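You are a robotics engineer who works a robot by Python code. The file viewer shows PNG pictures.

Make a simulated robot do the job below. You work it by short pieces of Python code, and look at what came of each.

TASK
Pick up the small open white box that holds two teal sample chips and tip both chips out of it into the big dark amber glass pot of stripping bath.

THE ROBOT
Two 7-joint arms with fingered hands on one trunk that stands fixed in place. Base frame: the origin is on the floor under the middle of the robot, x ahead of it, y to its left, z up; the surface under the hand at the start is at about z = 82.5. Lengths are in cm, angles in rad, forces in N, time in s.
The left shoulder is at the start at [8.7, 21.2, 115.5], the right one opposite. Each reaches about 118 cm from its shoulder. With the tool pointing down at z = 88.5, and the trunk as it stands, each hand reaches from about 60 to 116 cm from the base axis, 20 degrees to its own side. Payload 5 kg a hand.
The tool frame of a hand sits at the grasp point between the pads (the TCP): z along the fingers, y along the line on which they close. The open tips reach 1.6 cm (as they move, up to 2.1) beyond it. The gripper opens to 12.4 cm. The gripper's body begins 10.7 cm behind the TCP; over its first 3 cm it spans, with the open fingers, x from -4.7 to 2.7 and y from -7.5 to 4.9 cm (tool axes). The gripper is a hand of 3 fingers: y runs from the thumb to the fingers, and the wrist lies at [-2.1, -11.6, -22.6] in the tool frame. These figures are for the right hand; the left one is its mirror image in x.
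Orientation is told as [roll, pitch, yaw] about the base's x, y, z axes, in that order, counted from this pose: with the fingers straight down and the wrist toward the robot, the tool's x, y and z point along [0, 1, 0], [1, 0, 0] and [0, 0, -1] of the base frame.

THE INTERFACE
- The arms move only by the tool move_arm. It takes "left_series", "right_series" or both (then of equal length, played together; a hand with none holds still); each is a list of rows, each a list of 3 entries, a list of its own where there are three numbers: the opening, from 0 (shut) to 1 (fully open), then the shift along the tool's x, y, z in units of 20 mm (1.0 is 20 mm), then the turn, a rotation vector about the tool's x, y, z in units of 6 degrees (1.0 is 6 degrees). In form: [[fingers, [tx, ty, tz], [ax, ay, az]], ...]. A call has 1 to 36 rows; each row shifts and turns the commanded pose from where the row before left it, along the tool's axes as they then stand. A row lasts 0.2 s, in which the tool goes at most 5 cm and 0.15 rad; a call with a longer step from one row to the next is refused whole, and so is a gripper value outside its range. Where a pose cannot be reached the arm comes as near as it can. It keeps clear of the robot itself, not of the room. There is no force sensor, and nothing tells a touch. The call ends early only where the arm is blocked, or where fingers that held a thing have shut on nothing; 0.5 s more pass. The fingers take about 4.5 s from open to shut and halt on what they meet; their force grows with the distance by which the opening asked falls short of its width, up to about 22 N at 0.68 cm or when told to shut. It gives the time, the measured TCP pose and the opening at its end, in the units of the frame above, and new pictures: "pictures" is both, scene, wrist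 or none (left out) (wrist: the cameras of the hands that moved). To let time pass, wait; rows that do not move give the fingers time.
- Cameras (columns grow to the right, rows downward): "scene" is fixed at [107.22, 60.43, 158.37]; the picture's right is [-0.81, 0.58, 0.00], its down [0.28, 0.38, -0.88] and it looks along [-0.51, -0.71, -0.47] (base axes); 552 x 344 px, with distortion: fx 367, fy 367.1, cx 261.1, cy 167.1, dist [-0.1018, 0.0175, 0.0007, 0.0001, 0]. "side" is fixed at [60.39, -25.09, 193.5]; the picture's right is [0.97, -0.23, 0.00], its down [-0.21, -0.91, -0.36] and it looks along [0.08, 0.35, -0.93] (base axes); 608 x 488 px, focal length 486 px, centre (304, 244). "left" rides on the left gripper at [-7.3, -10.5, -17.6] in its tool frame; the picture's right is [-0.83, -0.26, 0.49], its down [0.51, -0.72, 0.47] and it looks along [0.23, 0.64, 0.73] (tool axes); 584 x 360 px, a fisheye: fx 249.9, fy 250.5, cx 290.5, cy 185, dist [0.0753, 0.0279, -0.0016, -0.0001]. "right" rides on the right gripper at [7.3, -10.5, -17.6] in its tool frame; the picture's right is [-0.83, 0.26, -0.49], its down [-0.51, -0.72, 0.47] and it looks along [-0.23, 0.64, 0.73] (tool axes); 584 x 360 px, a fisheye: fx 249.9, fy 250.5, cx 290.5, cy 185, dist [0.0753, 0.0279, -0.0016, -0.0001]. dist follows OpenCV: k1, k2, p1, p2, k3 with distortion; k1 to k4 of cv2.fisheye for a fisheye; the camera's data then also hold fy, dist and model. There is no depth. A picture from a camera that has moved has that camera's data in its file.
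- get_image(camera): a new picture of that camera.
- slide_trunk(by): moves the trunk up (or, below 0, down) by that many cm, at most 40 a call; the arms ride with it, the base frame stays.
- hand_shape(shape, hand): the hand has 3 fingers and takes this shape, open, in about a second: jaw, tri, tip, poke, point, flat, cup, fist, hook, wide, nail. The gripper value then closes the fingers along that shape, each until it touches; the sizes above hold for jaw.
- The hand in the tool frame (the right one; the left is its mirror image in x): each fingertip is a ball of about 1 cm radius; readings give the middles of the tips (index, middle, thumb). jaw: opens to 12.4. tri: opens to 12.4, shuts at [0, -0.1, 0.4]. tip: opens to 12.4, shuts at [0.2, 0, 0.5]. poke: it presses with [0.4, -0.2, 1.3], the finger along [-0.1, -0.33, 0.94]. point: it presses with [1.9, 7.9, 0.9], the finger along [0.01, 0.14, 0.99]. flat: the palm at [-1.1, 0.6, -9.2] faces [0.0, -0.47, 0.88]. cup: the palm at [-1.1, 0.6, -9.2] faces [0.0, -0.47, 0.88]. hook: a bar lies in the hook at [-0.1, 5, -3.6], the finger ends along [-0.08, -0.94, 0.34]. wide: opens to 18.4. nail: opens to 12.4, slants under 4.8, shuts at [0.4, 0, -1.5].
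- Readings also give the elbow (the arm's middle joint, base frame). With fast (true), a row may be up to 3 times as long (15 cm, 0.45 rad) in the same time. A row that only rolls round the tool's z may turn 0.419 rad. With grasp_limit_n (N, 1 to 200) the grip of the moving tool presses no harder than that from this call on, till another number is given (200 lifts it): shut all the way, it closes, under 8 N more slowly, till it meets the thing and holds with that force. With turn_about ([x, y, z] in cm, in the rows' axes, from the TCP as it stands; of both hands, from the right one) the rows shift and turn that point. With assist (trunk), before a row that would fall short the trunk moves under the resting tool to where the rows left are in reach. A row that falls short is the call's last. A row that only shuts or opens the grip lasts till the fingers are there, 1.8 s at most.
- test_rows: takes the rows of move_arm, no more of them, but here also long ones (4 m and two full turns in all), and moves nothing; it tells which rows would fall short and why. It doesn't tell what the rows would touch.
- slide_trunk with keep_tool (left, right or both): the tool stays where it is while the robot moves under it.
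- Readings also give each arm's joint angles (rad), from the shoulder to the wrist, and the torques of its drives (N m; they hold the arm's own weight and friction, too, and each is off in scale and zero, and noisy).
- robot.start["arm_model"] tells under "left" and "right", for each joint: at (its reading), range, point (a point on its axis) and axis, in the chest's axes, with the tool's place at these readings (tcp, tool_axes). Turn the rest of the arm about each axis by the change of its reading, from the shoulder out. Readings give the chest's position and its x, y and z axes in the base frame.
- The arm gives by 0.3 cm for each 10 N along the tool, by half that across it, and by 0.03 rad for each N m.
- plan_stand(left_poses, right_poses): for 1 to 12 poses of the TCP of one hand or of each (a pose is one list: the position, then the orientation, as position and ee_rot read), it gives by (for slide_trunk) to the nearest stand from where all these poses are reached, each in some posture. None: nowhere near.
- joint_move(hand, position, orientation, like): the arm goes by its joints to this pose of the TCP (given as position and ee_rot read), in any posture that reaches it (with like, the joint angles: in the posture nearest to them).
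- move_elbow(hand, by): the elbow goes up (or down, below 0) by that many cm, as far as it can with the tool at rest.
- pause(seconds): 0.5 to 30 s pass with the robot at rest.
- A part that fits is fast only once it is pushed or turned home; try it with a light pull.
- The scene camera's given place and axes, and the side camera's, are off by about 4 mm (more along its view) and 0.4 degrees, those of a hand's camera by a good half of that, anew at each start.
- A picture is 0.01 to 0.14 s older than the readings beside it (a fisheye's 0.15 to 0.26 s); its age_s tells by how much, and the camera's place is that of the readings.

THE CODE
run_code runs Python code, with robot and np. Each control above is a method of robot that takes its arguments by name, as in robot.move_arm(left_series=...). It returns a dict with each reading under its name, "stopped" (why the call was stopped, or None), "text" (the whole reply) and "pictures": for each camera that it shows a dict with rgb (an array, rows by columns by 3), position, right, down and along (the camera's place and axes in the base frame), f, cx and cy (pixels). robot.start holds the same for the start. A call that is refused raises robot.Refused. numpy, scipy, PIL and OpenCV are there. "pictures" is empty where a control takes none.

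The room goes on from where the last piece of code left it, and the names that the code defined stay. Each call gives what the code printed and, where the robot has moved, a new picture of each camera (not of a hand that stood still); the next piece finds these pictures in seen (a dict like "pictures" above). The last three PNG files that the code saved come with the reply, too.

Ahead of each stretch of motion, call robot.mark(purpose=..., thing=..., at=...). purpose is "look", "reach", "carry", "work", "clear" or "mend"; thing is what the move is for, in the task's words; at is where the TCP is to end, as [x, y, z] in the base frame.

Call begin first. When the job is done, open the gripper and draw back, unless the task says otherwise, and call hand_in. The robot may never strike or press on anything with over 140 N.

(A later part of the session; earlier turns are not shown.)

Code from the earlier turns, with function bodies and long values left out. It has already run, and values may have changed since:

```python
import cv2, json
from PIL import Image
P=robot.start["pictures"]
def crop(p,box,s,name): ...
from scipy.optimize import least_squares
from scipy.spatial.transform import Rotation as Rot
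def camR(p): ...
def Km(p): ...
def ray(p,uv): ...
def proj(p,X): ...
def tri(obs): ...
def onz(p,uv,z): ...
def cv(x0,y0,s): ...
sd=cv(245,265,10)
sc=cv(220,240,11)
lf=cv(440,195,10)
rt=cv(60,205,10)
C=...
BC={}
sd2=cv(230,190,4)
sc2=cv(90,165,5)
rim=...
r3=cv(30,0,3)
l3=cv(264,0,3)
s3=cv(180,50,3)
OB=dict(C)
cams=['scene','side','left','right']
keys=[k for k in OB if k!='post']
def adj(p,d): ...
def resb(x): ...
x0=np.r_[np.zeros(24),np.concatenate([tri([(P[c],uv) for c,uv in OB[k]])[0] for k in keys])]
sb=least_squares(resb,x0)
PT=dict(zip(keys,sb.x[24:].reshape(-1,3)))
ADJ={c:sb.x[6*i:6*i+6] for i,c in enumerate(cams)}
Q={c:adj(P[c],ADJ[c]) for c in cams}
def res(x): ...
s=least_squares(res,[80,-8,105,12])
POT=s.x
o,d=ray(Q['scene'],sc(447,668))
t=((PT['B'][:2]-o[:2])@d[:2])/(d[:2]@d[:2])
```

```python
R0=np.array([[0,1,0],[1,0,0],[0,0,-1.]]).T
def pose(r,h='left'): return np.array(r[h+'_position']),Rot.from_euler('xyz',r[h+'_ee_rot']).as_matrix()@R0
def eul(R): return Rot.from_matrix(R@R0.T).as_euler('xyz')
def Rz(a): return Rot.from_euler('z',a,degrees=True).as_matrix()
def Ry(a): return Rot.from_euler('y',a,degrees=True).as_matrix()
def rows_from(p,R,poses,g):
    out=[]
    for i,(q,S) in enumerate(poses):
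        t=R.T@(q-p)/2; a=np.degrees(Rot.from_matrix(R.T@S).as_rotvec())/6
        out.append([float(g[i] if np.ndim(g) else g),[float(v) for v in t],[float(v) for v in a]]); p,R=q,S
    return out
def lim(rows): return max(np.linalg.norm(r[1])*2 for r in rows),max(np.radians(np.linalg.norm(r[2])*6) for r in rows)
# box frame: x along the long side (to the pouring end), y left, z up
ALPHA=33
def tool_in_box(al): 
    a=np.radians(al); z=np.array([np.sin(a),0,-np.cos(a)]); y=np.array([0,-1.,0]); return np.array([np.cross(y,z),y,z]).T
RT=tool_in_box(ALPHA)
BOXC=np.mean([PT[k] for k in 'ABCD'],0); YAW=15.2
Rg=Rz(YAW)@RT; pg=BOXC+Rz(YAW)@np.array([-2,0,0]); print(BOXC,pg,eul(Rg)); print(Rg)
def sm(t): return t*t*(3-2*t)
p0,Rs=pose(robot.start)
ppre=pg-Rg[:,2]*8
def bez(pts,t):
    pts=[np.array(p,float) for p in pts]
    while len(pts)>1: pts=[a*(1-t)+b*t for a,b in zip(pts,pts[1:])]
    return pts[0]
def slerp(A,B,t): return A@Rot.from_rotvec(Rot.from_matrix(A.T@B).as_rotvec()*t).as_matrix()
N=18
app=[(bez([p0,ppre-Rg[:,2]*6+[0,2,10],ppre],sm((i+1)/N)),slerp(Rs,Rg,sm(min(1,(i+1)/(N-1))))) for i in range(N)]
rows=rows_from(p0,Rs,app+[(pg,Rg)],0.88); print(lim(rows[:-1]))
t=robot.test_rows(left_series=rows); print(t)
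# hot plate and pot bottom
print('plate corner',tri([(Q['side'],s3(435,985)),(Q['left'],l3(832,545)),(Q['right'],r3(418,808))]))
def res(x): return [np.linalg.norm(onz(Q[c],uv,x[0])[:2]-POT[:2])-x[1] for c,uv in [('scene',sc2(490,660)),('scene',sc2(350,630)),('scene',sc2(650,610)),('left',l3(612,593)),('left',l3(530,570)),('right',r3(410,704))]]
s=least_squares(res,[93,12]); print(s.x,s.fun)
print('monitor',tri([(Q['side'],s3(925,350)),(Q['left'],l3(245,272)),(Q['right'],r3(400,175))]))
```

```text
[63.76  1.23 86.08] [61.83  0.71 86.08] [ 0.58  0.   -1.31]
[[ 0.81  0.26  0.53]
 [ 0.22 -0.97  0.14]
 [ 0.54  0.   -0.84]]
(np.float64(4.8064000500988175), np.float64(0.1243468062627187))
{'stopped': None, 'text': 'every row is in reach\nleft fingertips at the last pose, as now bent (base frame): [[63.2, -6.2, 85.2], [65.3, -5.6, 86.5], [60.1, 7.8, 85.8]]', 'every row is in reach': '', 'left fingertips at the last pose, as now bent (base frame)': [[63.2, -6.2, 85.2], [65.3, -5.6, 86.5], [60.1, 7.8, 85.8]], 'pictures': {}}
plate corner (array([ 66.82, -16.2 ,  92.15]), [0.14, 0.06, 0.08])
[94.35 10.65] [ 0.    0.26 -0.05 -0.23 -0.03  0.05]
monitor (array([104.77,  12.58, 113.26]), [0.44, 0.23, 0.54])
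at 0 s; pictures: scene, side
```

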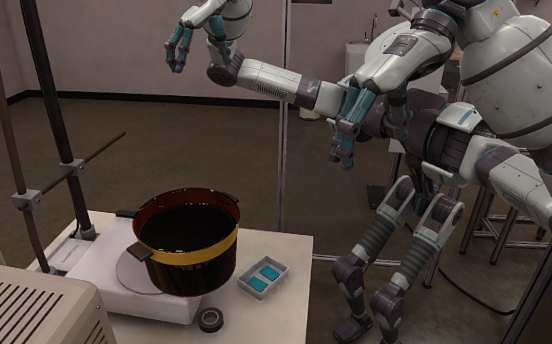

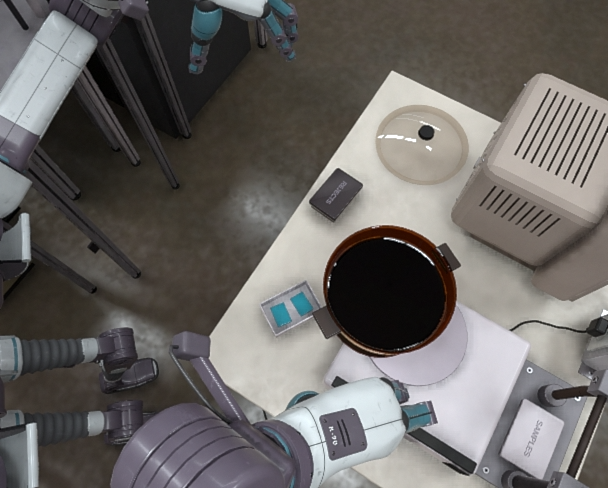

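```python
AM=robot.start['arm_model']['left']
def fk(q,r):
    Cp=np.array(r['chest position']);CR=np.array(r['chest axes']).T
    R=np.eye(3);t=np.zeros(3);pts=[];axs=[]
    for i in range(7):
        a=np.array(AM['axis'][i]);a/=np.linalg.norm(a);p=np.array(AM['point'][i])
        pts.append(Cp+CR@(R@p+t));axs.append(CR@R@a)
        Ri=Rot.from_rotvec(a*(q[i]-AM['at'][i])).as_matrix()
        t=R@(p-Ri@p)+t;R=R@Ri
    return Cp+CR@(R@np.array(AM['tcp'])+t),CR@R@np.array(AM['tool_axes']).T,np.array(pts),np.array(axs)
def ik(q,p,S,r):
    q=np.array(q,float)
    for _ in range(30):
        x,R,pts,axs=fk(q,r)
        e=np.r_[(p-x)/30,Rot.from_matrix(S@R.T).as_rotvec()]
        J=np.vstack([np.cross(axs,x-pts).T/30,axs.T])
        q+=J.T@np.linalg.solve(J@J.T+1e-4*np.eye(6),e)*.7
    return q
HS=[([-0.85,5,.8],1.2),([1.6,5,.8],1.2),([0,-5,.8],1.2),([-.9,7,-4],1.8),([1.7,7,-4],1.8),([-1,4,-8.5],2.2),([1.7,4,-8.5],2.2),([0,-6.3,-5],1.8),([0,-4.5,-10],2.8),
    ([1,1,-11],3.8),([1,-3.5,-13.5],4),([2.1,-8.3,-18.2],5),([2.1,-11.6,-22.6],7),([-7.3,-10.5,-17.6],3)]
def dpot(X):
    X=np.atleast_2d(X); rr=np.linalg.norm(X[:,:2]-POT[:2],axis=1)
    dz=np.maximum(0,np.maximum(X[:,2]-POT[2],93-X[:,2])); d=np.hypot(np.where(X[:,2]>105.5,rr-POT[3],np.maximum(0,rr-POT[3])),dz)
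    u=Rz(15)[:,0];v=Rz(15)[:,1];Y=X-np.r_[POT[:2],107]
    dh=np.linalg.norm(np.c_[np.maximum(0,abs(abs(Y@u)-13.2)-1.3),np.maximum(0,abs(Y@v)-2.7),np.maximum(0,abs(Y[:,2])-.5)],axis=1)
    return np.minimum(d,dh)
TB=np.array([-2.3,0,-0.1])   # TCP in the box frame (origin: middle of the rim)
BP=np.array([[x,y,z] for x in np.linspace(-6,6,7) for y in np.linspace(-4,4,5) for z in (0,-2.6)])
LIP=np.array([6,0,0.])
def tcp_of(c,Rb): return c+Rb@TB,Rb@RT
def clear(p,R):
    d=[dpot(p+R@np.array(c))[0]-r for c,r in HS]
    Rb=R@RT.T;c=p-Rb@TB
    return round(min(d),1),int(np.argmin(d)),round(dpot(c+BP@Rb.T).min(),1)
def report(poses,q,r,every=1):
    for i,(p,R) in enumerate(poses):
        q=ik(q,p,R,r);x,_,pts,_=fk(q,r)
        fa=min(dpot(pts[5]*(1-t)+pts[3]*t)[0]-7.5 for t in np.linspace(0.1,1,10))
        if i%every==0 or i==len(poses)-1: print(i,p,'q',q,'elb',pts[3].round(0),'wr',pts[5].round(0),[float(v) for v in clear(p,R)],round(fa,1))
    return q
qg=report(app+[tcp_of(BOXC,Rz(YAW))],AM['at'],robot.start,3)
def plan(yaw1,yaw2,lip1,lip2,th1=25,th2=135,n1=18,n2=20):
    out=[]
    R1=Rz(yaw1)@Ry(th1); c1=lip1-R1@LIP
    for i in range(n1):
        s=sm((i+1)/n1)
        c=bez([BOXC,BOXC+[-3,3,5],BOXC+[-10,10,24],np.r_[c1[:2]+[-14,7],c1[2]+4],c1],s)
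        out.append(tcp_of(c,Rz(YAW+(yaw1-YAW)*sm(np.clip((s-.08)/.92,0,1)))@Ry(th1*np.clip((s-.7)/.3,0,1)**2)))
    for i in range(n2):
        s=(i+1)/n2
        Rb=Rz(yaw1+(yaw2-yaw1)*(1-(1-s)**2))@Ry(th1+(th2-th1)*s)
        out.append(tcp_of(lip1+(lip2-lip1)*s-Rb@LIP,Rb))
    return out
for y1,y2 in[(45,80),(55,105)]:
    L=Rz(y2)[:,0]
    pl=plan(y1,y2,np.r_[POT[:2],112]+L*0,np.r_[POT[:2],112.5]-L*2)
    print(y1,y2);report(pl,qg,robot.start,2)
    seq=app[2::3]+[tcp_of(BOXC,Rz(YAW))]+pl[1::2]
    print(robot.test_rows(left_series=rows_from(p0,Rs,seq,.88))['text'])
```

```text
0 [ 63.48  28.47 134.08] q [ 2.34  0.92 -0.82  1.87  1.41 -2.01  0.8 ] elb [ 39.  57. 124.] wr [ 52.  31. 157.] [32.1, 0.0, 31.9] 49.5
3 [ 61.52  22.27 128.  ] q [ 2.25  0.91 -0.82  2.06  1.41 -1.91  0.81] elb [ 40.  57. 121.] wr [ 49.  25. 150.] [24.1, 0.0, 24.3] 44.1
6 [ 58.87  13.04 117.91] q [ 2.13  0.85 -0.89  2.3   1.3  -1.76  0.76] elb [ 42.  55. 117.] wr [ 46.  17. 139.] [13.0, 0.0, 14.1] 35.1
9 [ 57.14   5.24 107.36] q [ 1.99  0.77 -1.04  2.44  1.07 -1.61  0.6 ] elb [ 45.  52. 112.] wr [ 43.  11. 128.] [7.1, 4.0, 7.5] 27.6
12 [56.87  0.96 98.87] q [ 1.88  0.74 -1.19  2.47  0.87 -1.44  0.35] elb [ 45.  51. 107.] wr [ 43.   8. 119.] [5.9, 4.0, 4.1] 23.3
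15 [57.42 -0.32 93.83] q [ 1.82  0.75 -1.28  2.45  0.78 -1.31  0.18] elb [ 44.  51. 105.] wr [ 44.   8. 114.] [7.5, 1.0, 3.0] 21.5
18 [61.54  0.63 85.98] q [ 1.71  0.79 -1.35  2.34  0.65 -1.15  0.09] elb [ 42.  53. 101.] wr [ 48.   9. 106.] [5.4, 4.0, 6.9] 18.5
45 80
0 [61.43  0.74 86.16] q [ 1.71  0.79 -1.35  2.35  0.65 -1.15  0.09] elb [ 42.  53. 101.] wr [ 48.   9. 106.] [5.4, 4.0, 6.7] 18.7
2 [60.55  1.61 87.88] q [ 1.73  0.82 -1.33  2.38  0.69 -1.17  0.09] elb [ 41.  54. 102.] wr [ 47.  10. 108.] [5.8, 4.0, 5.0] 19.8
4 [58.95  3.13 92.11] q [ 1.79  0.85 -1.28  2.44  0.77 -1.23  0.12] elb [ 41.  55. 104.] wr [ 46.  11. 112.] [6.3, 1.0, 2.7] 22.0
6 [57.58  4.18 98.75] q [ 1.9   0.83 -1.21  2.49  0.9  -1.37  0.21] elb [ 43.  54. 108.] wr [ 44.  11. 119.] [6.8, 4.0, 4.5] 24.5
8 [ 57.99   3.36 106.12] q [ 2.04  0.74 -1.14  2.44  1.01 -1.55  0.34] elb [ 46.  51. 113.] wr [ 43.   9. 126.] [5.3, 4.0, 4.3] 26.0
10 [ 61.11   0.21 111.95] q [ 2.15  0.59 -1.14  2.3   1.04 -1.69  0.43] elb [ 50.  45. 117.] wr [ 46.   3. 132.] [3.4, 0.0, 1.0] 25.6
12 [ 66.33  -4.14 115.01] q [ 2.2   0.46 -1.15  2.08  1.04 -1.71  0.45] elb [ 53.  39. 119.] wr [ 52.  -2. 136.] [3.8, 0.0, 3.2] 22.8
14 [ 71.79  -7.85 115.78] q [ 2.17  0.39 -1.11  1.85  1.11 -1.64  0.44] elb [ 54.  36. 118.] wr [ 60.  -3. 138.] [5.0, 2.0, 4.0] 19.7
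16 [ 75.37  -9.76 115.5 ] q [ 2.13  0.35 -1.06  1.7   1.18 -1.57  0.41] elb [ 55.  34. 117.] wr [ 66.  -3. 138.] [5.0, 0.0, 4.8] 17.4
18 [ 76.43 -10.13 116.15] q [ 2.12  0.34 -1.03  1.64  1.22 -1.56  0.46] elb [ 55.  34. 116.] wr [ 69.  -2. 139.] [5.7, 0.0, 5.7] 17.1
20 [ 77.55 -10.07 117.5 ] q [ 2.09  0.34 -0.96  1.58  1.28 -1.54  0.57] elb [ 55.  34. 115.] wr [ 71.   1. 139.] [7.3, 0.0, 6.8] 17.1
22 [ 78.6   -9.59 118.65] q [ 2.04  0.35 -0.89  1.55  1.32 -1.5   0.68] elb [ 55.  35. 113.] wr [ 73.   4. 139.] [8.7, 0.0, 7.2] 17.0
24 [ 79.52  -8.78 119.56] q [ 1.99  0.38 -0.82  1.55  1.36 -1.44  0.79] elb [ 54.  36. 111.] wr [ 75.   8. 138.] [9.6, 1.0, 7.2] 16.9
26 [ 80.26  -7.7  120.2 ] q [ 1.91  0.41 -0.75  1.57  1.39 -1.35  0.88] elb [ 53.  38. 108.] wr [ 75.  12. 136.] [10.3, 1.0, 7.1] 16.5
28 [ 80.82  -6.44 120.54] q [ 1.82  0.44 -0.67  1.6   1.41 -1.25  0.97] elb [ 52.  39. 104.] wr [ 75.  15. 133.] [10.7, 1.0, 7.2] 15.9
30 [ 81.21  -5.11 120.58] q [ 1.72  0.46 -0.6   1.64  1.44 -1.14  1.03] elb [ 50.  40. 100.] wr [ 75.  18. 129.] [10.8, 4.0, 7.4] 14.8
32 [ 81.48  -3.77 120.32] q [ 1.6   0.46 -0.52  1.68  1.47 -1.02  1.07] elb [48. 41. 96.] wr [ 75.  20. 124.] [9.5, 4.0, 7.6] 13.3
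34 [ 81.66  -2.51 119.77] q [ 1.49  0.45 -0.45  1.71  1.51 -0.9   1.09] elb [46. 40. 91.] wr [ 75.  22. 119.] [7.0, 9.0, 7.9] 12.0
36 [ 81.81  -1.39 118.94] q [ 1.38  0.4  -0.38  1.72  1.57 -0.8   1.06] elb [43. 39. 87.] wr [ 74.  22. 114.] [4.3, 9.0, 8.3] 11.1
37 [ 81.89  -0.9  118.44] q [ 1.33  0.37 -0.35  1.71  1.62 -0.75  1.03] elb [42. 37. 85.] wr [ 74.  22. 112.] [2.9, 9.0, 8.4] 10.8
every row is in reach
left fingertips at the last pose, as now bent (base frame): [[88.9, -2.2, 119.4], [88.8, -2.8, 116.9], [74.8, 0.3, 118.4]]
55 105
0 [61.43  0.74 86.16] q [ 1.71  0.79 -1.35  2.35  0.65 -1.15  0.09] elb [ 42.  53. 101.] wr [ 48.   9. 106.] [5.4, 4.0, 6.7] 18.7
2 [60.55  1.61 87.88] q [ 1.73  0.82 -1.33  2.38  0.69 -1.17  0.09] elb [ 41.  54. 102.] wr [ 47.  10. 108.] [5.8, 4.0, 5.0] 19.8
4 [58.97  3.1  92.11] q [ 1.79  0.84 -1.28  2.44  0.77 -1.24  0.13] elb [ 41.  55. 104.] wr [ 46.  11. 112.] [6.3, 1.0, 2.7] 21.9
6 [57.69  4.04 98.75] q [ 1.9   0.82 -1.21  2.49  0.88 -1.4   0.24] elb [ 43.  54. 108.] wr [ 44.  11. 119.] [6.5, 4.0, 4.5] 24.3
8 [ 58.3    3.02 106.12] q [ 2.04  0.69 -1.15  2.43  0.98 -1.62  0.41] elb [ 47.  49. 113.] wr [ 43.   7. 126.] [4.6, 4.0, 4.3] 25.5
10 [ 61.71  -0.36 111.95] q [ 2.16  0.53 -1.16  2.26  1.   -1.79  0.52] elb [ 52.  42. 118.] wr [ 46.   1. 132.] [2.8, 0.0, 1.0] 24.4
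12 [ 67.19  -4.9  115.01] q [ 2.2   0.4  -1.17  2.03  0.99 -1.82  0.57] elb [ 54.  37. 120.] wr [ 52.  -5. 136.] [3.9, 0.0, 3.2] 21.5
14 [ 72.79  -8.69 115.78] q [ 2.18  0.33 -1.12  1.81  1.03 -1.74  0.57] elb [ 55.  33. 119.] wr [ 60.  -6. 138.] [4.9, 2.0, 4.1] 18.5
16 [ 76.38 -10.61 115.5 ] q [ 2.13  0.3  -1.07  1.67  1.08 -1.65  0.56] elb [ 55.  32. 117.] wr [ 66.  -5. 138.] [5.0, 0.0, 4.9] 16.5
18 [ 77.64 -10.97 116.15] q [ 2.12  0.29 -1.03  1.62  1.1  -1.64  0.63] elb [ 55.  32. 116.] wr [ 68.  -4. 139.] [5.7, 0.0, 5.7] 16.2
20 [ 79.05 -10.79 117.5 ] q [ 2.09  0.29 -0.96  1.58  1.11 -1.62  0.8 ] elb [ 55.  32. 115.] wr [ 70.  -2. 139.] [7.3, 0.0, 6.8] 16.3
22 [ 80.2  -10.12 118.65] q [ 2.04  0.32 -0.89  1.59  1.11 -1.58  0.96] elb [ 55.  34. 113.] wr [ 71.   2. 139.] [8.7, 0.0, 7.1] 16.3
24 [ 81.01  -9.09 119.56] q [ 1.97  0.36 -0.82  1.64  1.09 -1.51  1.13] elb [ 54.  35. 110.] wr [ 71.   5. 138.] [9.6, 1.0, 7.1] 16.4
26 [ 81.46  -7.83 120.2 ] q [ 1.89  0.4  -0.75  1.71  1.05 -1.43  1.28] elb [ 53.  37. 107.] wr [ 70.   9. 136.] [10.3, 1.0, 7.1] 16.2
28 [ 81.58  -6.45 120.54] q [ 1.78  0.44 -0.67  1.8   0.99 -1.33  1.43] elb [ 51.  39. 102.] wr [ 68.  12. 133.] [10.7, 1.0, 7.2] 15.8
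30 [ 81.44  -5.07 120.58] q [ 1.66  0.46 -0.6   1.88  0.91 -1.21  1.55] elb [49. 40. 98.] wr [ 67.  14. 129.] [10.8, 4.0, 7.4] 14.9
32 [ 81.13  -3.74 120.32] q [ 1.53  0.46 -0.53  1.95  0.82 -1.07  1.66] elb [46. 41. 93.] wr [ 65.  16. 124.] [9.5, 4.0, 7.6] 13.5
34 [ 80.74  -2.53 119.77] q [ 1.4   0.43 -0.46  2.    0.73 -0.93  1.74] elb [43. 40. 88.] wr [ 64.  17. 119.] [7.0, 9.0, 7.9] 12.4
36 [ 80.39  -1.45 118.94] q [ 1.26  0.38 -0.39  2.02  0.66 -0.76  1.78] elb [40. 38. 83.] wr [ 64.  17. 114.] [4.3, 9.0, 8.3] 11.7
37 [ 80.25  -0.97 118.44] q [ 1.2   0.35 -0.37  2.02  0.64 -0.67  1.79] elb [38. 36. 81.] wr [ 63.  17. 112.] [2.9, 9.0, 8.4] 11.5
every row is in reach
left fingertips at the last pose, as now bent (base frame): [[87.2, 0.8, 119.3], [87.3, 0.2, 116.9], [73.4, -2.9, 118.4]]
at 0 s; pictures: scene, side
```

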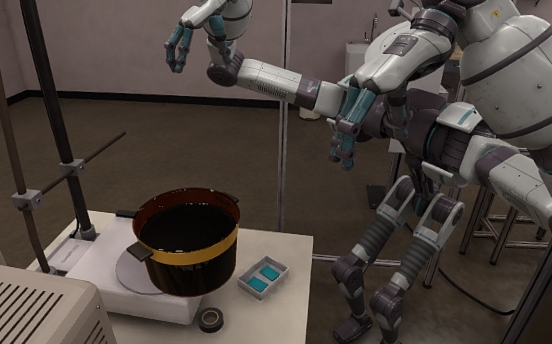

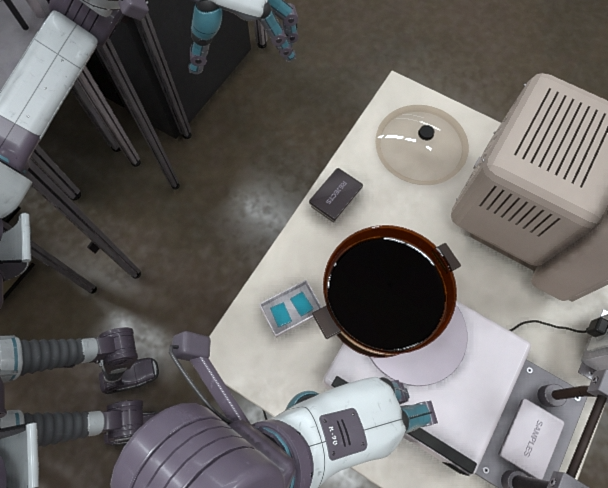

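```python
pg,Rg=tcp_of(BOXC,Rz(YAW)); ppre=pg-Rg[:,2]*6
N=19
app=[(bez([p0,ppre-Rg[:,2]*8+[0,2,9],ppre],sm((i+1)/N)),slerp(Rs,Rg,sm(min(1,(i+1)/(N-1))))) for i in range(N)]
rows=rows_from(p0,Rs,app,0.86); print(lim(rows),ppre)
robot.mark(purpose='reach',thing='small open white box',at=[float(v) for v in pg])
r=robot.move_arm(left_series=rows); print(r['text'])
```

```text
(np.float64(4.6476847371523755), np.float64(0.11709041611530431)) [58.39 -0.23 91.01]
clock: 4.2
left_position: [58.47, -0.28, 90.83]
left_ee_rot: [0.576, 0.0, -1.307]
left_opening: 10.61
left_shape: jaw
left_fingertips: [[-0.82, 6.22, 0.55], [1.51, 6.22, 0.53], [-0.03, -6.4, 0.35]]
left_joint angles: [1.913, 0.785, -1.463, 2.424, 0.719, -1.185, 0.236]
left_joint torques: [28.72, 2.5, 13.77, 4.15, -1.21, 1.03, 0.01]
left_elbow: [43.95, 52.53, 107.64]
right_position: [64.72, -24.71, 136.81]
right_ee_rot: [0.0, -0.001, 0.0]
right_opening: 12.35
right_shape: jaw
right_fingertips: [[0.89, 7.04, 0.43], [-1.62, 7.2, 0.55], [-0.03, -7.23, 0.23]]
right_joint angles: [2.426, 0.834, -0.895, 1.801, -1.73, 2.009, -2.292]
right_joint torques: [34.96, -8.0, 14.64, -4.85, 0.04, -0.96, -0.33]
right_elbow: [41.13, -54.67, 127.23]
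left joints allow a turn about the tool's z of: [4.189, -1.222]
trunk travel left (down, up): [-34.8, 21.6]
chest position: [6.98, -0.09, 116.53]
chest axes: [[0.8419, 0.0, -0.5397], [0.0, 1.0, 0.0], [0.5397, 0.0, 0.8419]]
at 4 s; pictures: scene, left, side
```

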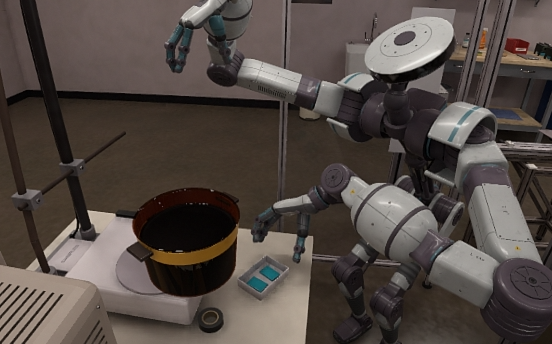

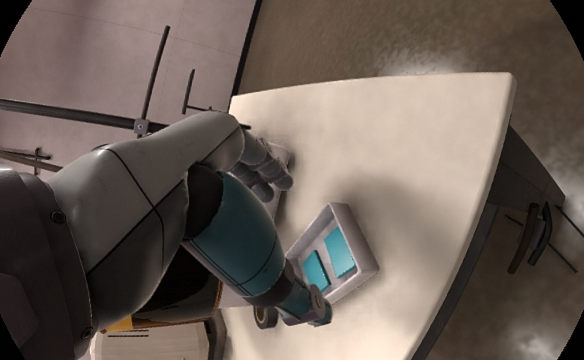

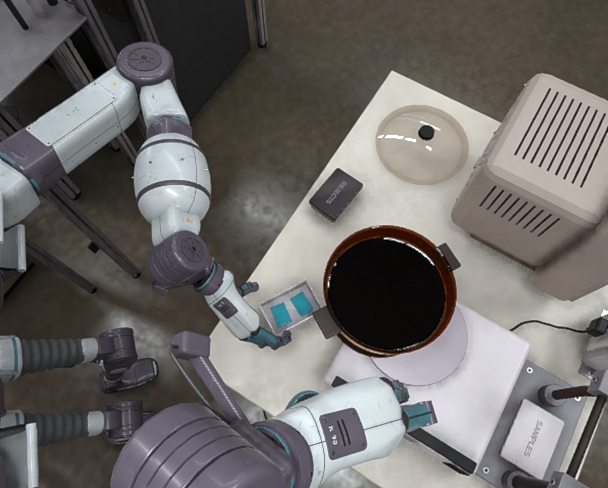

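```python
S1=seen; r1=r
from PIL import ImageDraw
def ov(p,box,s,name,pts,col='red'):
    x0,y0,x1,y1=box
    im=Image.fromarray(p['rgb'][y0:y1,x0:x1]).resize(((x1-x0)*s,(y1-y0)*s),Image.BICUBIC);d=ImageDraw.Draw(im)
    for u,v in proj(p,pts):
        u=(u+.5-x0)*s;v=(v+.5-y0)*s;d.ellipse([u-3,v-3,u+3,v+3],fill=col)
    im.save(name)
p,R=pose(r)
tips=[p+R@np.array(t) for t in r['left_fingertips']]
pts=[PT[k] for k in 'ABCD']+[np.r_[PT[k][:2],83.45] for k in 'ABCD']+tips
ov(S1['left'],(240,150,400,340),6,'a.png',pts)
ov(adj(S1['scene'],ADJ['scene']),(225,185,335,310),9,'b.png',pts)
ov(adj(S1['side'],ADJ['side']),(205,260,335,365),9,'c.png',pts)
print(proj(S1['left'],PT['T1']),S1['left']['position'])
```

```text
[[501.82  70.37]] [ 40.61   5.78 101.57]
at 4 s; pictures: a.png, b.png, c.png
```

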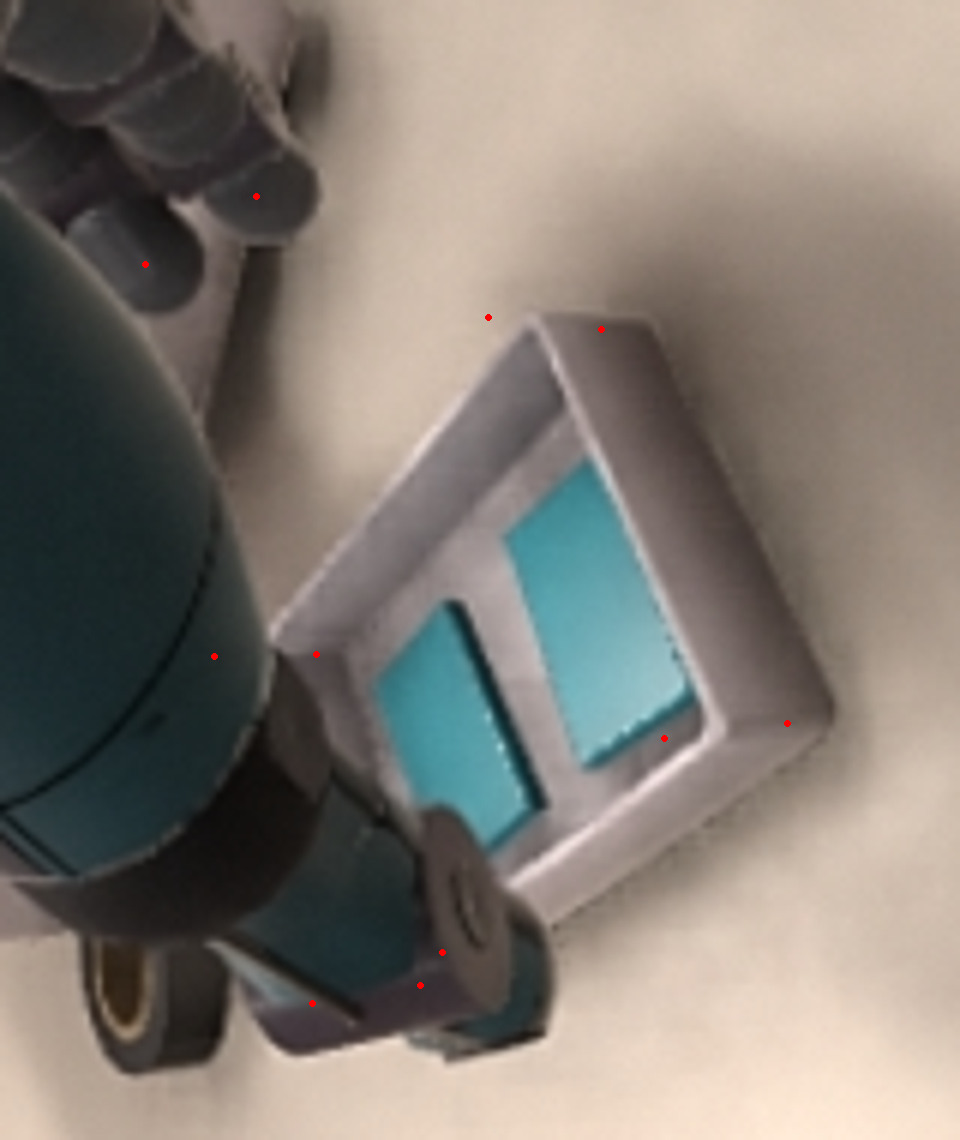

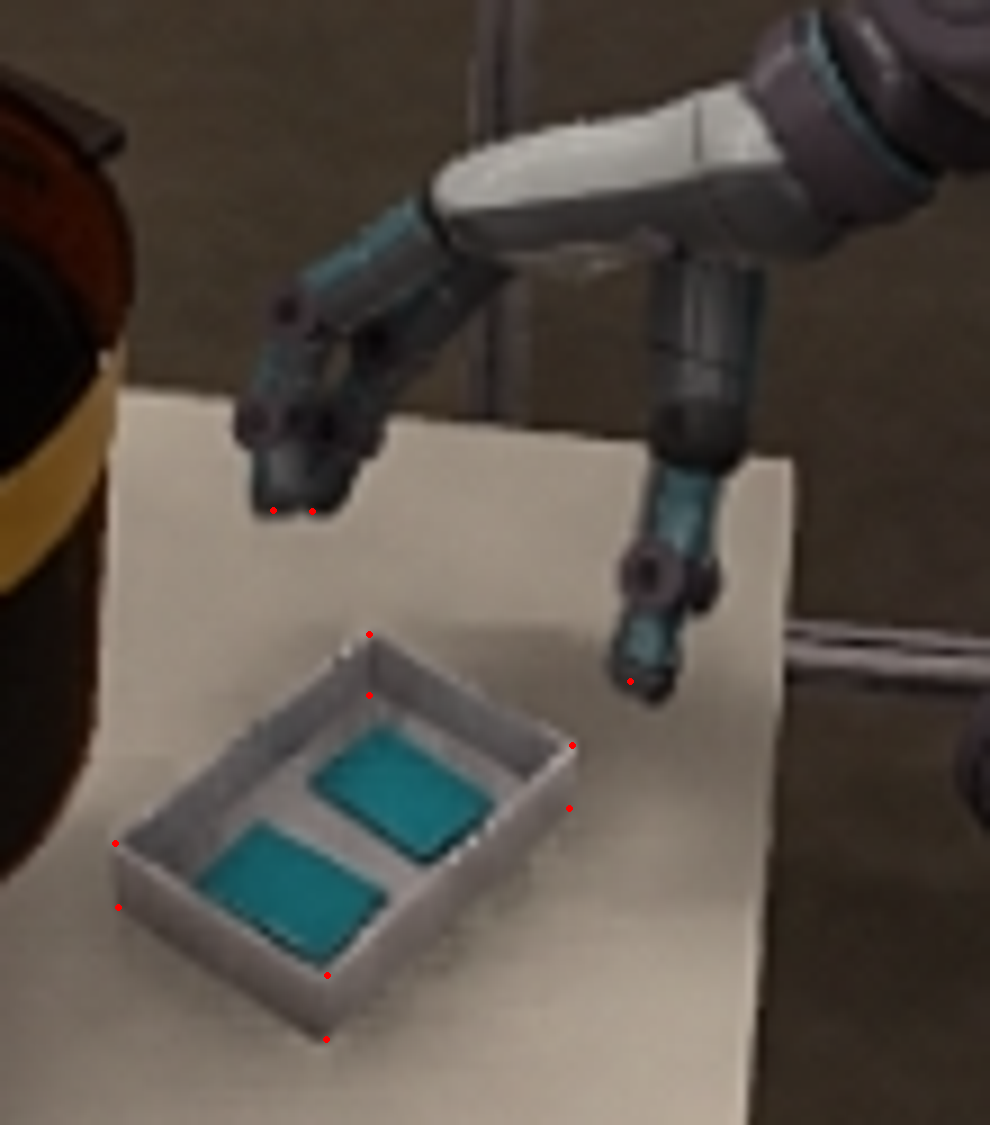

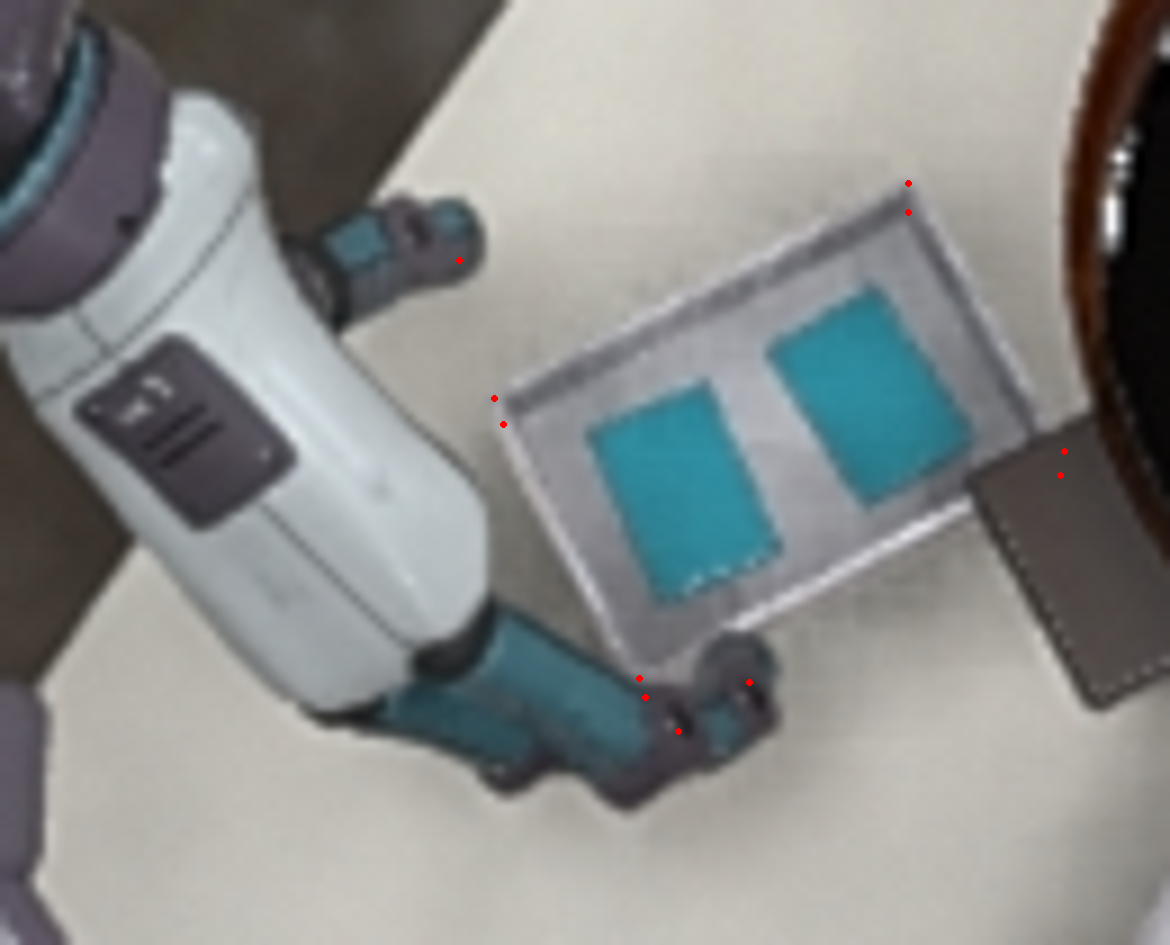

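```python
g=robot.get_image(camera='left'); L1=g['pictures']['left']; print(g['text'][:300],L1['position'],L1['age_s'])
ov(L1,(270,190,390,310),9,'a.png',pts)
ov(L1,(470,50,540,120),9,'b.png',[PT['T1']])
```

```text
taken [ 40.61   5.78 101.57] 0.18
at 4 s; pictures: a.png, b.png
```

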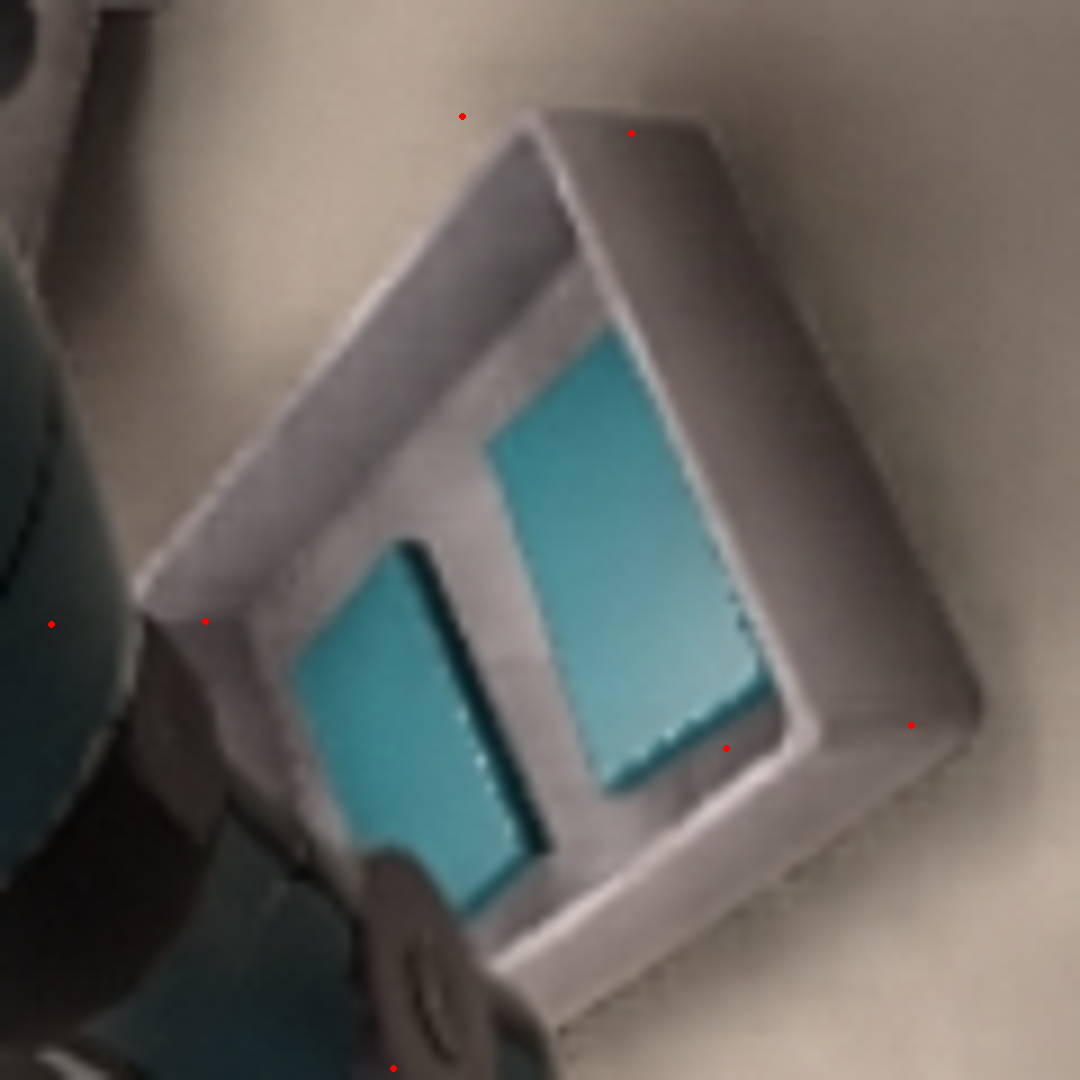

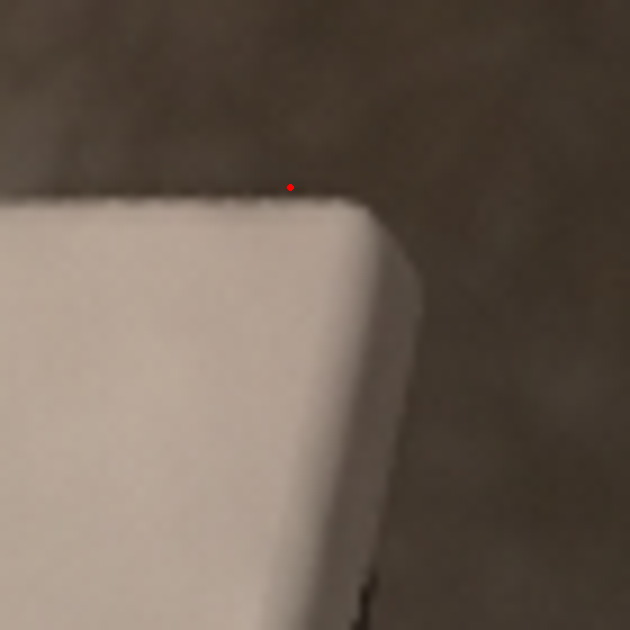

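```python
l9=cv(270,190,9); l6=cv(240,150,6); sc9=cv(225,185,9); sd9=cv(205,260,9)
OB2={k:list(v) for k,v in OB.items() if k!='post'}
OB2['A'].append(('L1',l9(815,745)));OB2['D'].append(('L1',l9(528,108)));OB2['C'].append(('L1',l9(120,600)));OB2['T1'].append(('L1',cv(470,50,9)(368,198)))
KN=[(tips[0],[('L1',l6(268,192)),('scene',sc9(324,492))]),(tips[1],[('L1',l6(153,262)),('scene',sc9(280,493)),('side',sd9(735,672))]),(tips[2],[('scene',sc9(645,672)),('side',sd9(445,240))])]
CA=dict(P);CA['L1']=L1; cams2=cams+['L1']
def resb(x):
    Q={c:adj(CA[c],x[6*i:6*i+6]) for i,c in enumerate(cams2)}
    r=[]
    for i,c in enumerate(cams2):
        s=1 if i<2 else .7
        r+=list(camR(CA[c]).T@x[6*i:6*i+3]/(np.array([.35,.35,.8])*s))+list(x[6*i+3:6*i+6]/(np.radians(.35)*s))
    X=x[30:].reshape(-1,3)
    for k,Xk in zip(keys,X):
        for c,uv in OB2[k]: r+=list((proj(Q[c],Xk)[0]-uv)/(1 if c=='L1' else .5))
    for Xk,o in KN:
        for c,uv in o: r+=list((proj(Q[c],Xk)[0]-uv)/.8)
    return np.array(r)
sb2=least_squares(resb,np.r_[sb.x[:24],np.zeros(6),sb.x[24:]]);print(sb2.cost);print(sb2.x[:30].reshape(5,6)*[1,1,1,57,57,57])
PT=dict(zip(keys,sb2.x[30:].reshape(-1,3)))
for k in PT: print(k,PT[k])
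ADJ={c:sb2.x[6*i:6*i+6] for i,c in enumerate(cams2)};Q={c:adj(CA[c],ADJ[c]) for c in cams2}
for k,uv in [('A',l9(990,712)),('D',l9(708,120))]:
    o,d=ray(Q['L1'],uv); t=((PT[k][:2]-o[:2])@d[:2])/(d[:2]@d[:2]); print(k,'bottom',o+t*d)
def res(x): return [np.linalg.norm(onz(Q[c],uv,x[2])[:2]-x[:2])-x[3] for c in rim for uv in rim[c]]
s=least_squares(res,[80,-8,105,12]); print('pot',s.x); POT2=s.x
BOXC=np.mean([PT[k] for k in 'ABCD'],0); print(BOXC)
for a,b in ['AB','BC','CD','DA']: 
    d=PT[b]-PT[a]; print(a,b,np.linalg.norm(d),np.degrees(np.arctan2(d[1],d[0])))
```

```text
20.24206984021643
[[-0.02 -0.09 -0.35  0.36 -0.    0.33]
 [ 0.18 -0.34  0.27 -0.3  -0.04 -0.18]
 [ 0.12  0.07 -0.2   0.24 -0.27 -0.13]
 [ 0.08 -0.13 -0.14 -0.36  0.04 -0.04]
 [ 0.38 -0.21 -0.06 -0.01 -0.09  0.12]]
A [57.11  3.4  85.17]
B [68.67  6.48 85.22]
C [70.84 -1.38 85.12]
D [59.21 -4.43 85.18]
T1 [39.73 -5.53 82.45]
T2 [107.29  62.29  82.44]
knob [107.45  36.86  88.75]
hn1 [ 66.77  -6.1  106.53]
hn2 [ 68.27 -11.24 106.75]
hf1 [ 95.     1.35 106.59]
hf2 [ 96.36  -3.69 106.54]
tape [82.73  5.16 84.52]
chip1 [66.58  1.7  83.29]
chip2 [61.33  0.28 83.37]
rej [88.27 27.08 86.2 ]
A bottom [57.11  3.38 82.46]
D bottom [59.17 -4.49 82.36]
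pot [ 81.55  -4.86 108.31  12.09]
[63.96  1.02 85.17]
A B 11.963773266346276 14.926115261192503
B C 8.154541505729823 -74.58592773280392
C D 12.019373015419973 -165.33958827657983
D A 8.097857042325654 105.02559872271596
at 4 s; pictures: none, as the robot has not moved
```

```python
POT=POT2.copy(); YAW=15.0; TB=np.array([-2.3,0,-0.45])
pg,Rg=tcp_of(BOXC,Rz(YAW)); p,R=pose(r)
n=6
seq=[(p+(pg-p)*sm((i+1)/n),slerp(R,Rg,sm((i+1)/n))) for i in range(n)]
rows=rows_from(p,R,seq,[.86,.86,.86,.85,.82,.79])+[[0,[0,0,0],[0,0,0]]]*2
robot.mark(purpose='reach',thing='small open white box',at=[float(v) for v in pg])
r=robot.move_arm(left_series=rows,grasp_limit_n=12); print(pg); print(r['text'])
```

```text
[61.74  0.42 84.72]
clock: 7.5
left_position: [61.64, 0.51, 84.86]
left_ee_rot: [0.576, 0.0, -1.305]
left_opening: 7.9
left_shape: jaw
left_fingertips: [[-0.77, 4.86, 0.55], [1.46, 4.99, 0.49], [-0.08, -5.0, 0.36]]
left_joint angles: [1.829, 0.799, -1.515, 2.33, 0.62, -1.075, 0.19]
left_joint torques: [29.59, 3.17, 16.69, 3.87, -1.0, 0.86, 0.07]
left_elbow: [42.79, 53.04, 104.65]
right_position: [64.71, -24.71, 136.81]
right_ee_rot: [0.0, -0.001, 0.0]
right_opening: 12.35
right_shape: jaw
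right_fingertips: [[0.89, 7.04, 0.43], [-1.62, 7.2, 0.55], [-0.03, -7.23, 0.23]]
right_joint angles: [2.426, 0.834, -0.895, 1.801, -1.73, 2.009, -2.292]
right_joint torques: [34.81, -7.53, 14.81, -4.84, -0.01, -0.96, -0.38]
right_elbow: [41.13, -54.67, 127.23]
left joints allow a turn about the tool's z of: [4.189, -2.967]
trunk travel left (down, up): [-34.8, 21.6]
chest position: [6.98, -0.09, 116.51]
chest axes: [[0.8418, 0.0, -0.5398], [0.0, 1.0, 0.0], [0.5398, 0.0, 0.8418]]
at 8 s; pictures: scene, left, side
```

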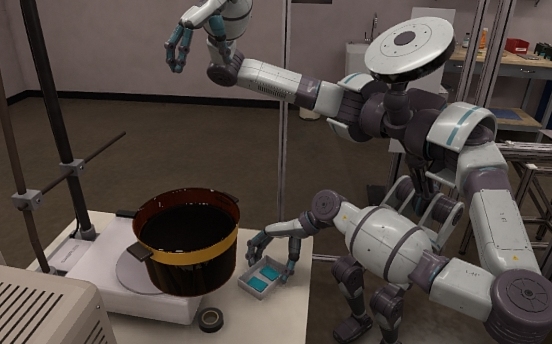

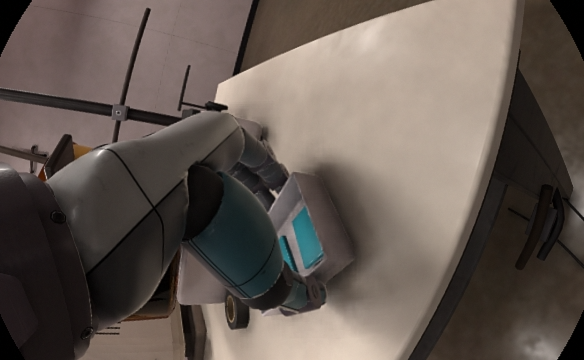

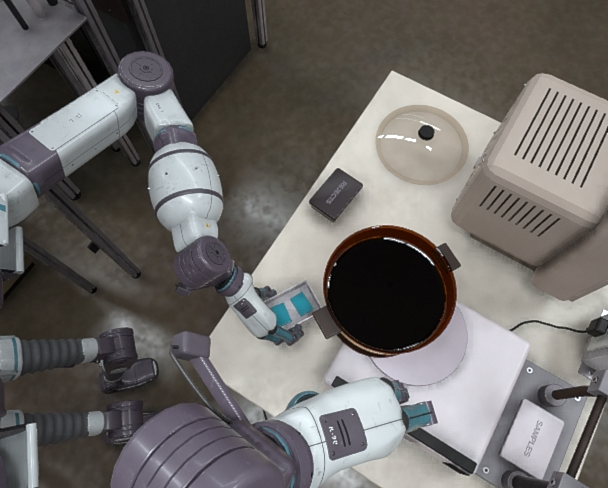

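```python
S2=seen; r2=r; p,R=pose(r)
tips=[p+R@np.array(t) for t in r['left_fingertips']]
pts=[PT[k] for k in 'ABCD']+[np.r_[PT[k][:2],82.45] for k in 'ABCD']+tips
ov(S2['left'],(230,140,380,330),6,'a.png',pts)
ov(adj(S2['scene'],ADJ['scene']),(225,205,335,310),9,'b.png',pts)
ov(adj(S2['side'],ADJ['side']),(215,260,335,365),9,'c.png',pts)
def arc_param(ctrl):
    ts=np.linspace(0,1,400);X=np.array([bez(ctrl,t) for t in ts]);s=np.r_[0,np.cumsum(np.linalg.norm(np.diff(X,axis=0),axis=1))]
    return lambda u: bez(ctrl,np.interp(u*s[-1],s,ts))
Y1,TH1=55,15
R1=Rz(Y1)@Ry(TH1); lip1=np.r_[POT[:2]+[0,0.5],113.5]; c1=lip1-R1@LIP
ctrl=[BOXC,BOXC+[-2.5,2,6],BOXC+[-11,9,20],np.r_[c1[:2]+[-20,12],c1[2]+5],c1]
f=arc_param(ctrl);n1=22
carry=[]
for i in range(n1):
    s=sm((i+1)/n1)
    carry.append(tcp_of(f(s),Rz(YAW+(Y1-YAW)*sm(np.clip((s-.1)/.9,0,1)))@Ry(TH1*np.clip((s-.75)/.25,0,1)**2)))
report(carry,r['left_joint angles'],r)
rows=rows_from(p,R,carry,0);print(lim(rows));print(robot.test_rows(left_series=rows)['text'])
# liquid level
def res(x): return [np.linalg.norm(onz(Q[c],uv,x[0])[:2]-POT[:2])-x[1] for c,uv in [('scene',sc2(520,198)),('scene',sc2(380,222)),('scene',sc2(660,220)),('side',sd2(600,193)),('side',sd2(862,420)),('side',sd2(392,400)),('left',l3(615,288)),('right',r3(380,400))]]
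s=least_squares(res,[104,11.5]); print('liquid',s.x,s.fun)
```

```text
0 [61.62  0.51 84.99] q [ 1.83  0.8  -1.51  2.33  0.62 -1.07  0.19] elb [ 43.  53. 105.] wr [ 48.   9. 105.] [6.0, 4.0, 7.6] 18.7
1 [61.29  0.78 85.75] q [ 1.84  0.81 -1.51  2.35  0.64 -1.08  0.19] elb [ 43.  53. 105.] wr [ 48.   9. 106.] [5.9, 4.0, 6.8] 19.1
2 [60.74  1.22 86.95] q [ 1.86  0.82 -1.5   2.37  0.66 -1.09  0.19] elb [ 43.  54. 106.] wr [ 48.  10. 107.] [6.1, 4.0, 5.6] 19.7
3 [60.02  1.79 88.54] q [ 1.88  0.84 -1.48  2.4   0.7  -1.11  0.19] elb [ 42.  54. 107.] wr [ 47.  10. 109.] [6.6, 4.0, 4.2] 20.6
4 [59.17  2.44 90.51] q [ 1.91  0.86 -1.46  2.43  0.74 -1.13  0.19] elb [ 42.  55. 108.] wr [ 46.  11. 111.] [6.6, 1.0, 3.1] 21.7
5 [58.29  3.08 92.84] q [ 1.95  0.87 -1.44  2.46  0.79 -1.16  0.21] elb [ 42.  55. 109.] wr [ 45.  11. 113.] [7.2, 1.0, 3.5] 22.9
6 [57.47  3.61 95.52] q [ 1.99  0.87 -1.41  2.49  0.84 -1.21  0.24] elb [ 42.  56. 111.] wr [ 44.  11. 116.] [8.0, 1.0, 4.5] 24.3
7 [56.82  3.95 98.5 ] q [ 2.04  0.86 -1.37  2.5   0.9  -1.28  0.28] elb [ 42.  55. 113.] wr [ 43.  11. 119.] [7.8, 4.0, 5.4] 25.6
8 [ 56.5    3.98 101.74] q [ 2.1   0.83 -1.33  2.5   0.96 -1.36  0.34] elb [ 43.  54. 115.] wr [ 42.  10. 122.] [7.1, 4.0, 5.9] 26.7
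9 [ 56.71   3.56 105.1 ] q [ 2.17  0.79 -1.3   2.48  1.02 -1.44  0.41] elb [ 45.  53. 117.] wr [ 42.   9. 125.] [6.6, 4.0, 5.8] 27.6
10 [ 57.62   2.61 108.33] q [ 2.22  0.72 -1.28  2.43  1.07 -1.53  0.47] elb [ 47.  50. 120.] wr [ 43.   7. 128.] [6.2, 1.0, 4.9] 27.9
11 [ 59.28   1.16 111.09] q [ 2.27  0.65 -1.27  2.35  1.09 -1.6   0.52] elb [ 48.  47. 122.] wr [ 44.   4. 131.] [5.0, 0.0, 3.3] 27.6
12 [ 61.5   -0.63 113.14] q [ 2.31  0.58 -1.28  2.26  1.09 -1.65  0.56] elb [ 50.  44. 123.] wr [ 46.   1. 133.] [4.0, 0.0, 2.8] 26.7
13 [ 64.02  -2.51 114.45] q [ 2.33  0.51 -1.3   2.16  1.07 -1.69  0.58] elb [ 51.  41. 125.] wr [ 48.  -2. 135.] [4.3, 0.0, 4.0] 25.4
14 [ 66.58  -4.33 115.18] q [ 2.34  0.45 -1.32  2.07  1.05 -1.7   0.6 ] elb [ 52.  39. 125.] wr [ 51.  -4. 135.] [4.5, 0.0, 4.7] 24.1
15 [ 69.02  -6.01 115.51] q [ 2.35  0.4  -1.33  1.98  1.04 -1.7   0.61] elb [ 53.  37. 126.] wr [ 54.  -7. 136.] [5.2, 0.0, 5.0] 22.9
16 [ 71.23  -7.48 115.61] q [ 2.34  0.37 -1.33  1.9   1.04 -1.69  0.61] elb [ 54.  35. 125.] wr [ 56.  -8. 136.] [5.7, 2.0, 4.9] 21.8
17 [ 73.15  -8.72 115.56] q [ 2.33  0.34 -1.32  1.82  1.05 -1.66  0.61] elb [ 54.  34. 125.] wr [ 59.  -9. 137.] [5.3, 2.0, 5.1] 20.8
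18 [ 74.72  -9.71 115.46] q [ 2.31  0.33 -1.31  1.76  1.07 -1.63  0.6 ] elb [ 54.  33. 124.] wr [ 61.  -9. 137.] [5.3, 2.0, 5.2] 20.1
19 [ 75.89 -10.43 115.34] q [ 2.3   0.32 -1.29  1.72  1.08 -1.61  0.6 ] elb [ 55.  33. 124.] wr [ 63.  -9. 137.] [5.4, 2.0, 5.3] 19.4
20 [ 76.63 -10.87 115.25] q [ 2.29  0.31 -1.28  1.69  1.09 -1.59  0.59] elb [ 55.  32. 123.] wr [ 64.  -9. 137.] [5.3, 0.0, 5.4] 19.0
21 [ 76.89 -11.03 115.21] q [ 2.28  0.31 -1.28  1.68  1.1  -1.58  0.59] elb [ 55.  32. 123.] wr [ 65.  -8. 137.] [5.2, 0.0, 5.4] 18.9
(np.float64(3.531567080014406), np.float64(0.07886402611657521))
every row is in reach
left fingertips at the last pose, as now bent (base frame): [[80.5, -14.3, 114.5], [81.9, -12.6, 115.2], [72.8, -8.1, 114.8]]
liquid [104.06  11.2 ] [-0.35  0.1   0.13 -0.08  0.15 -0.17  0.22 -0.  ]
at 8 s; pictures: scene, side, a.png, b.png, c.png
```

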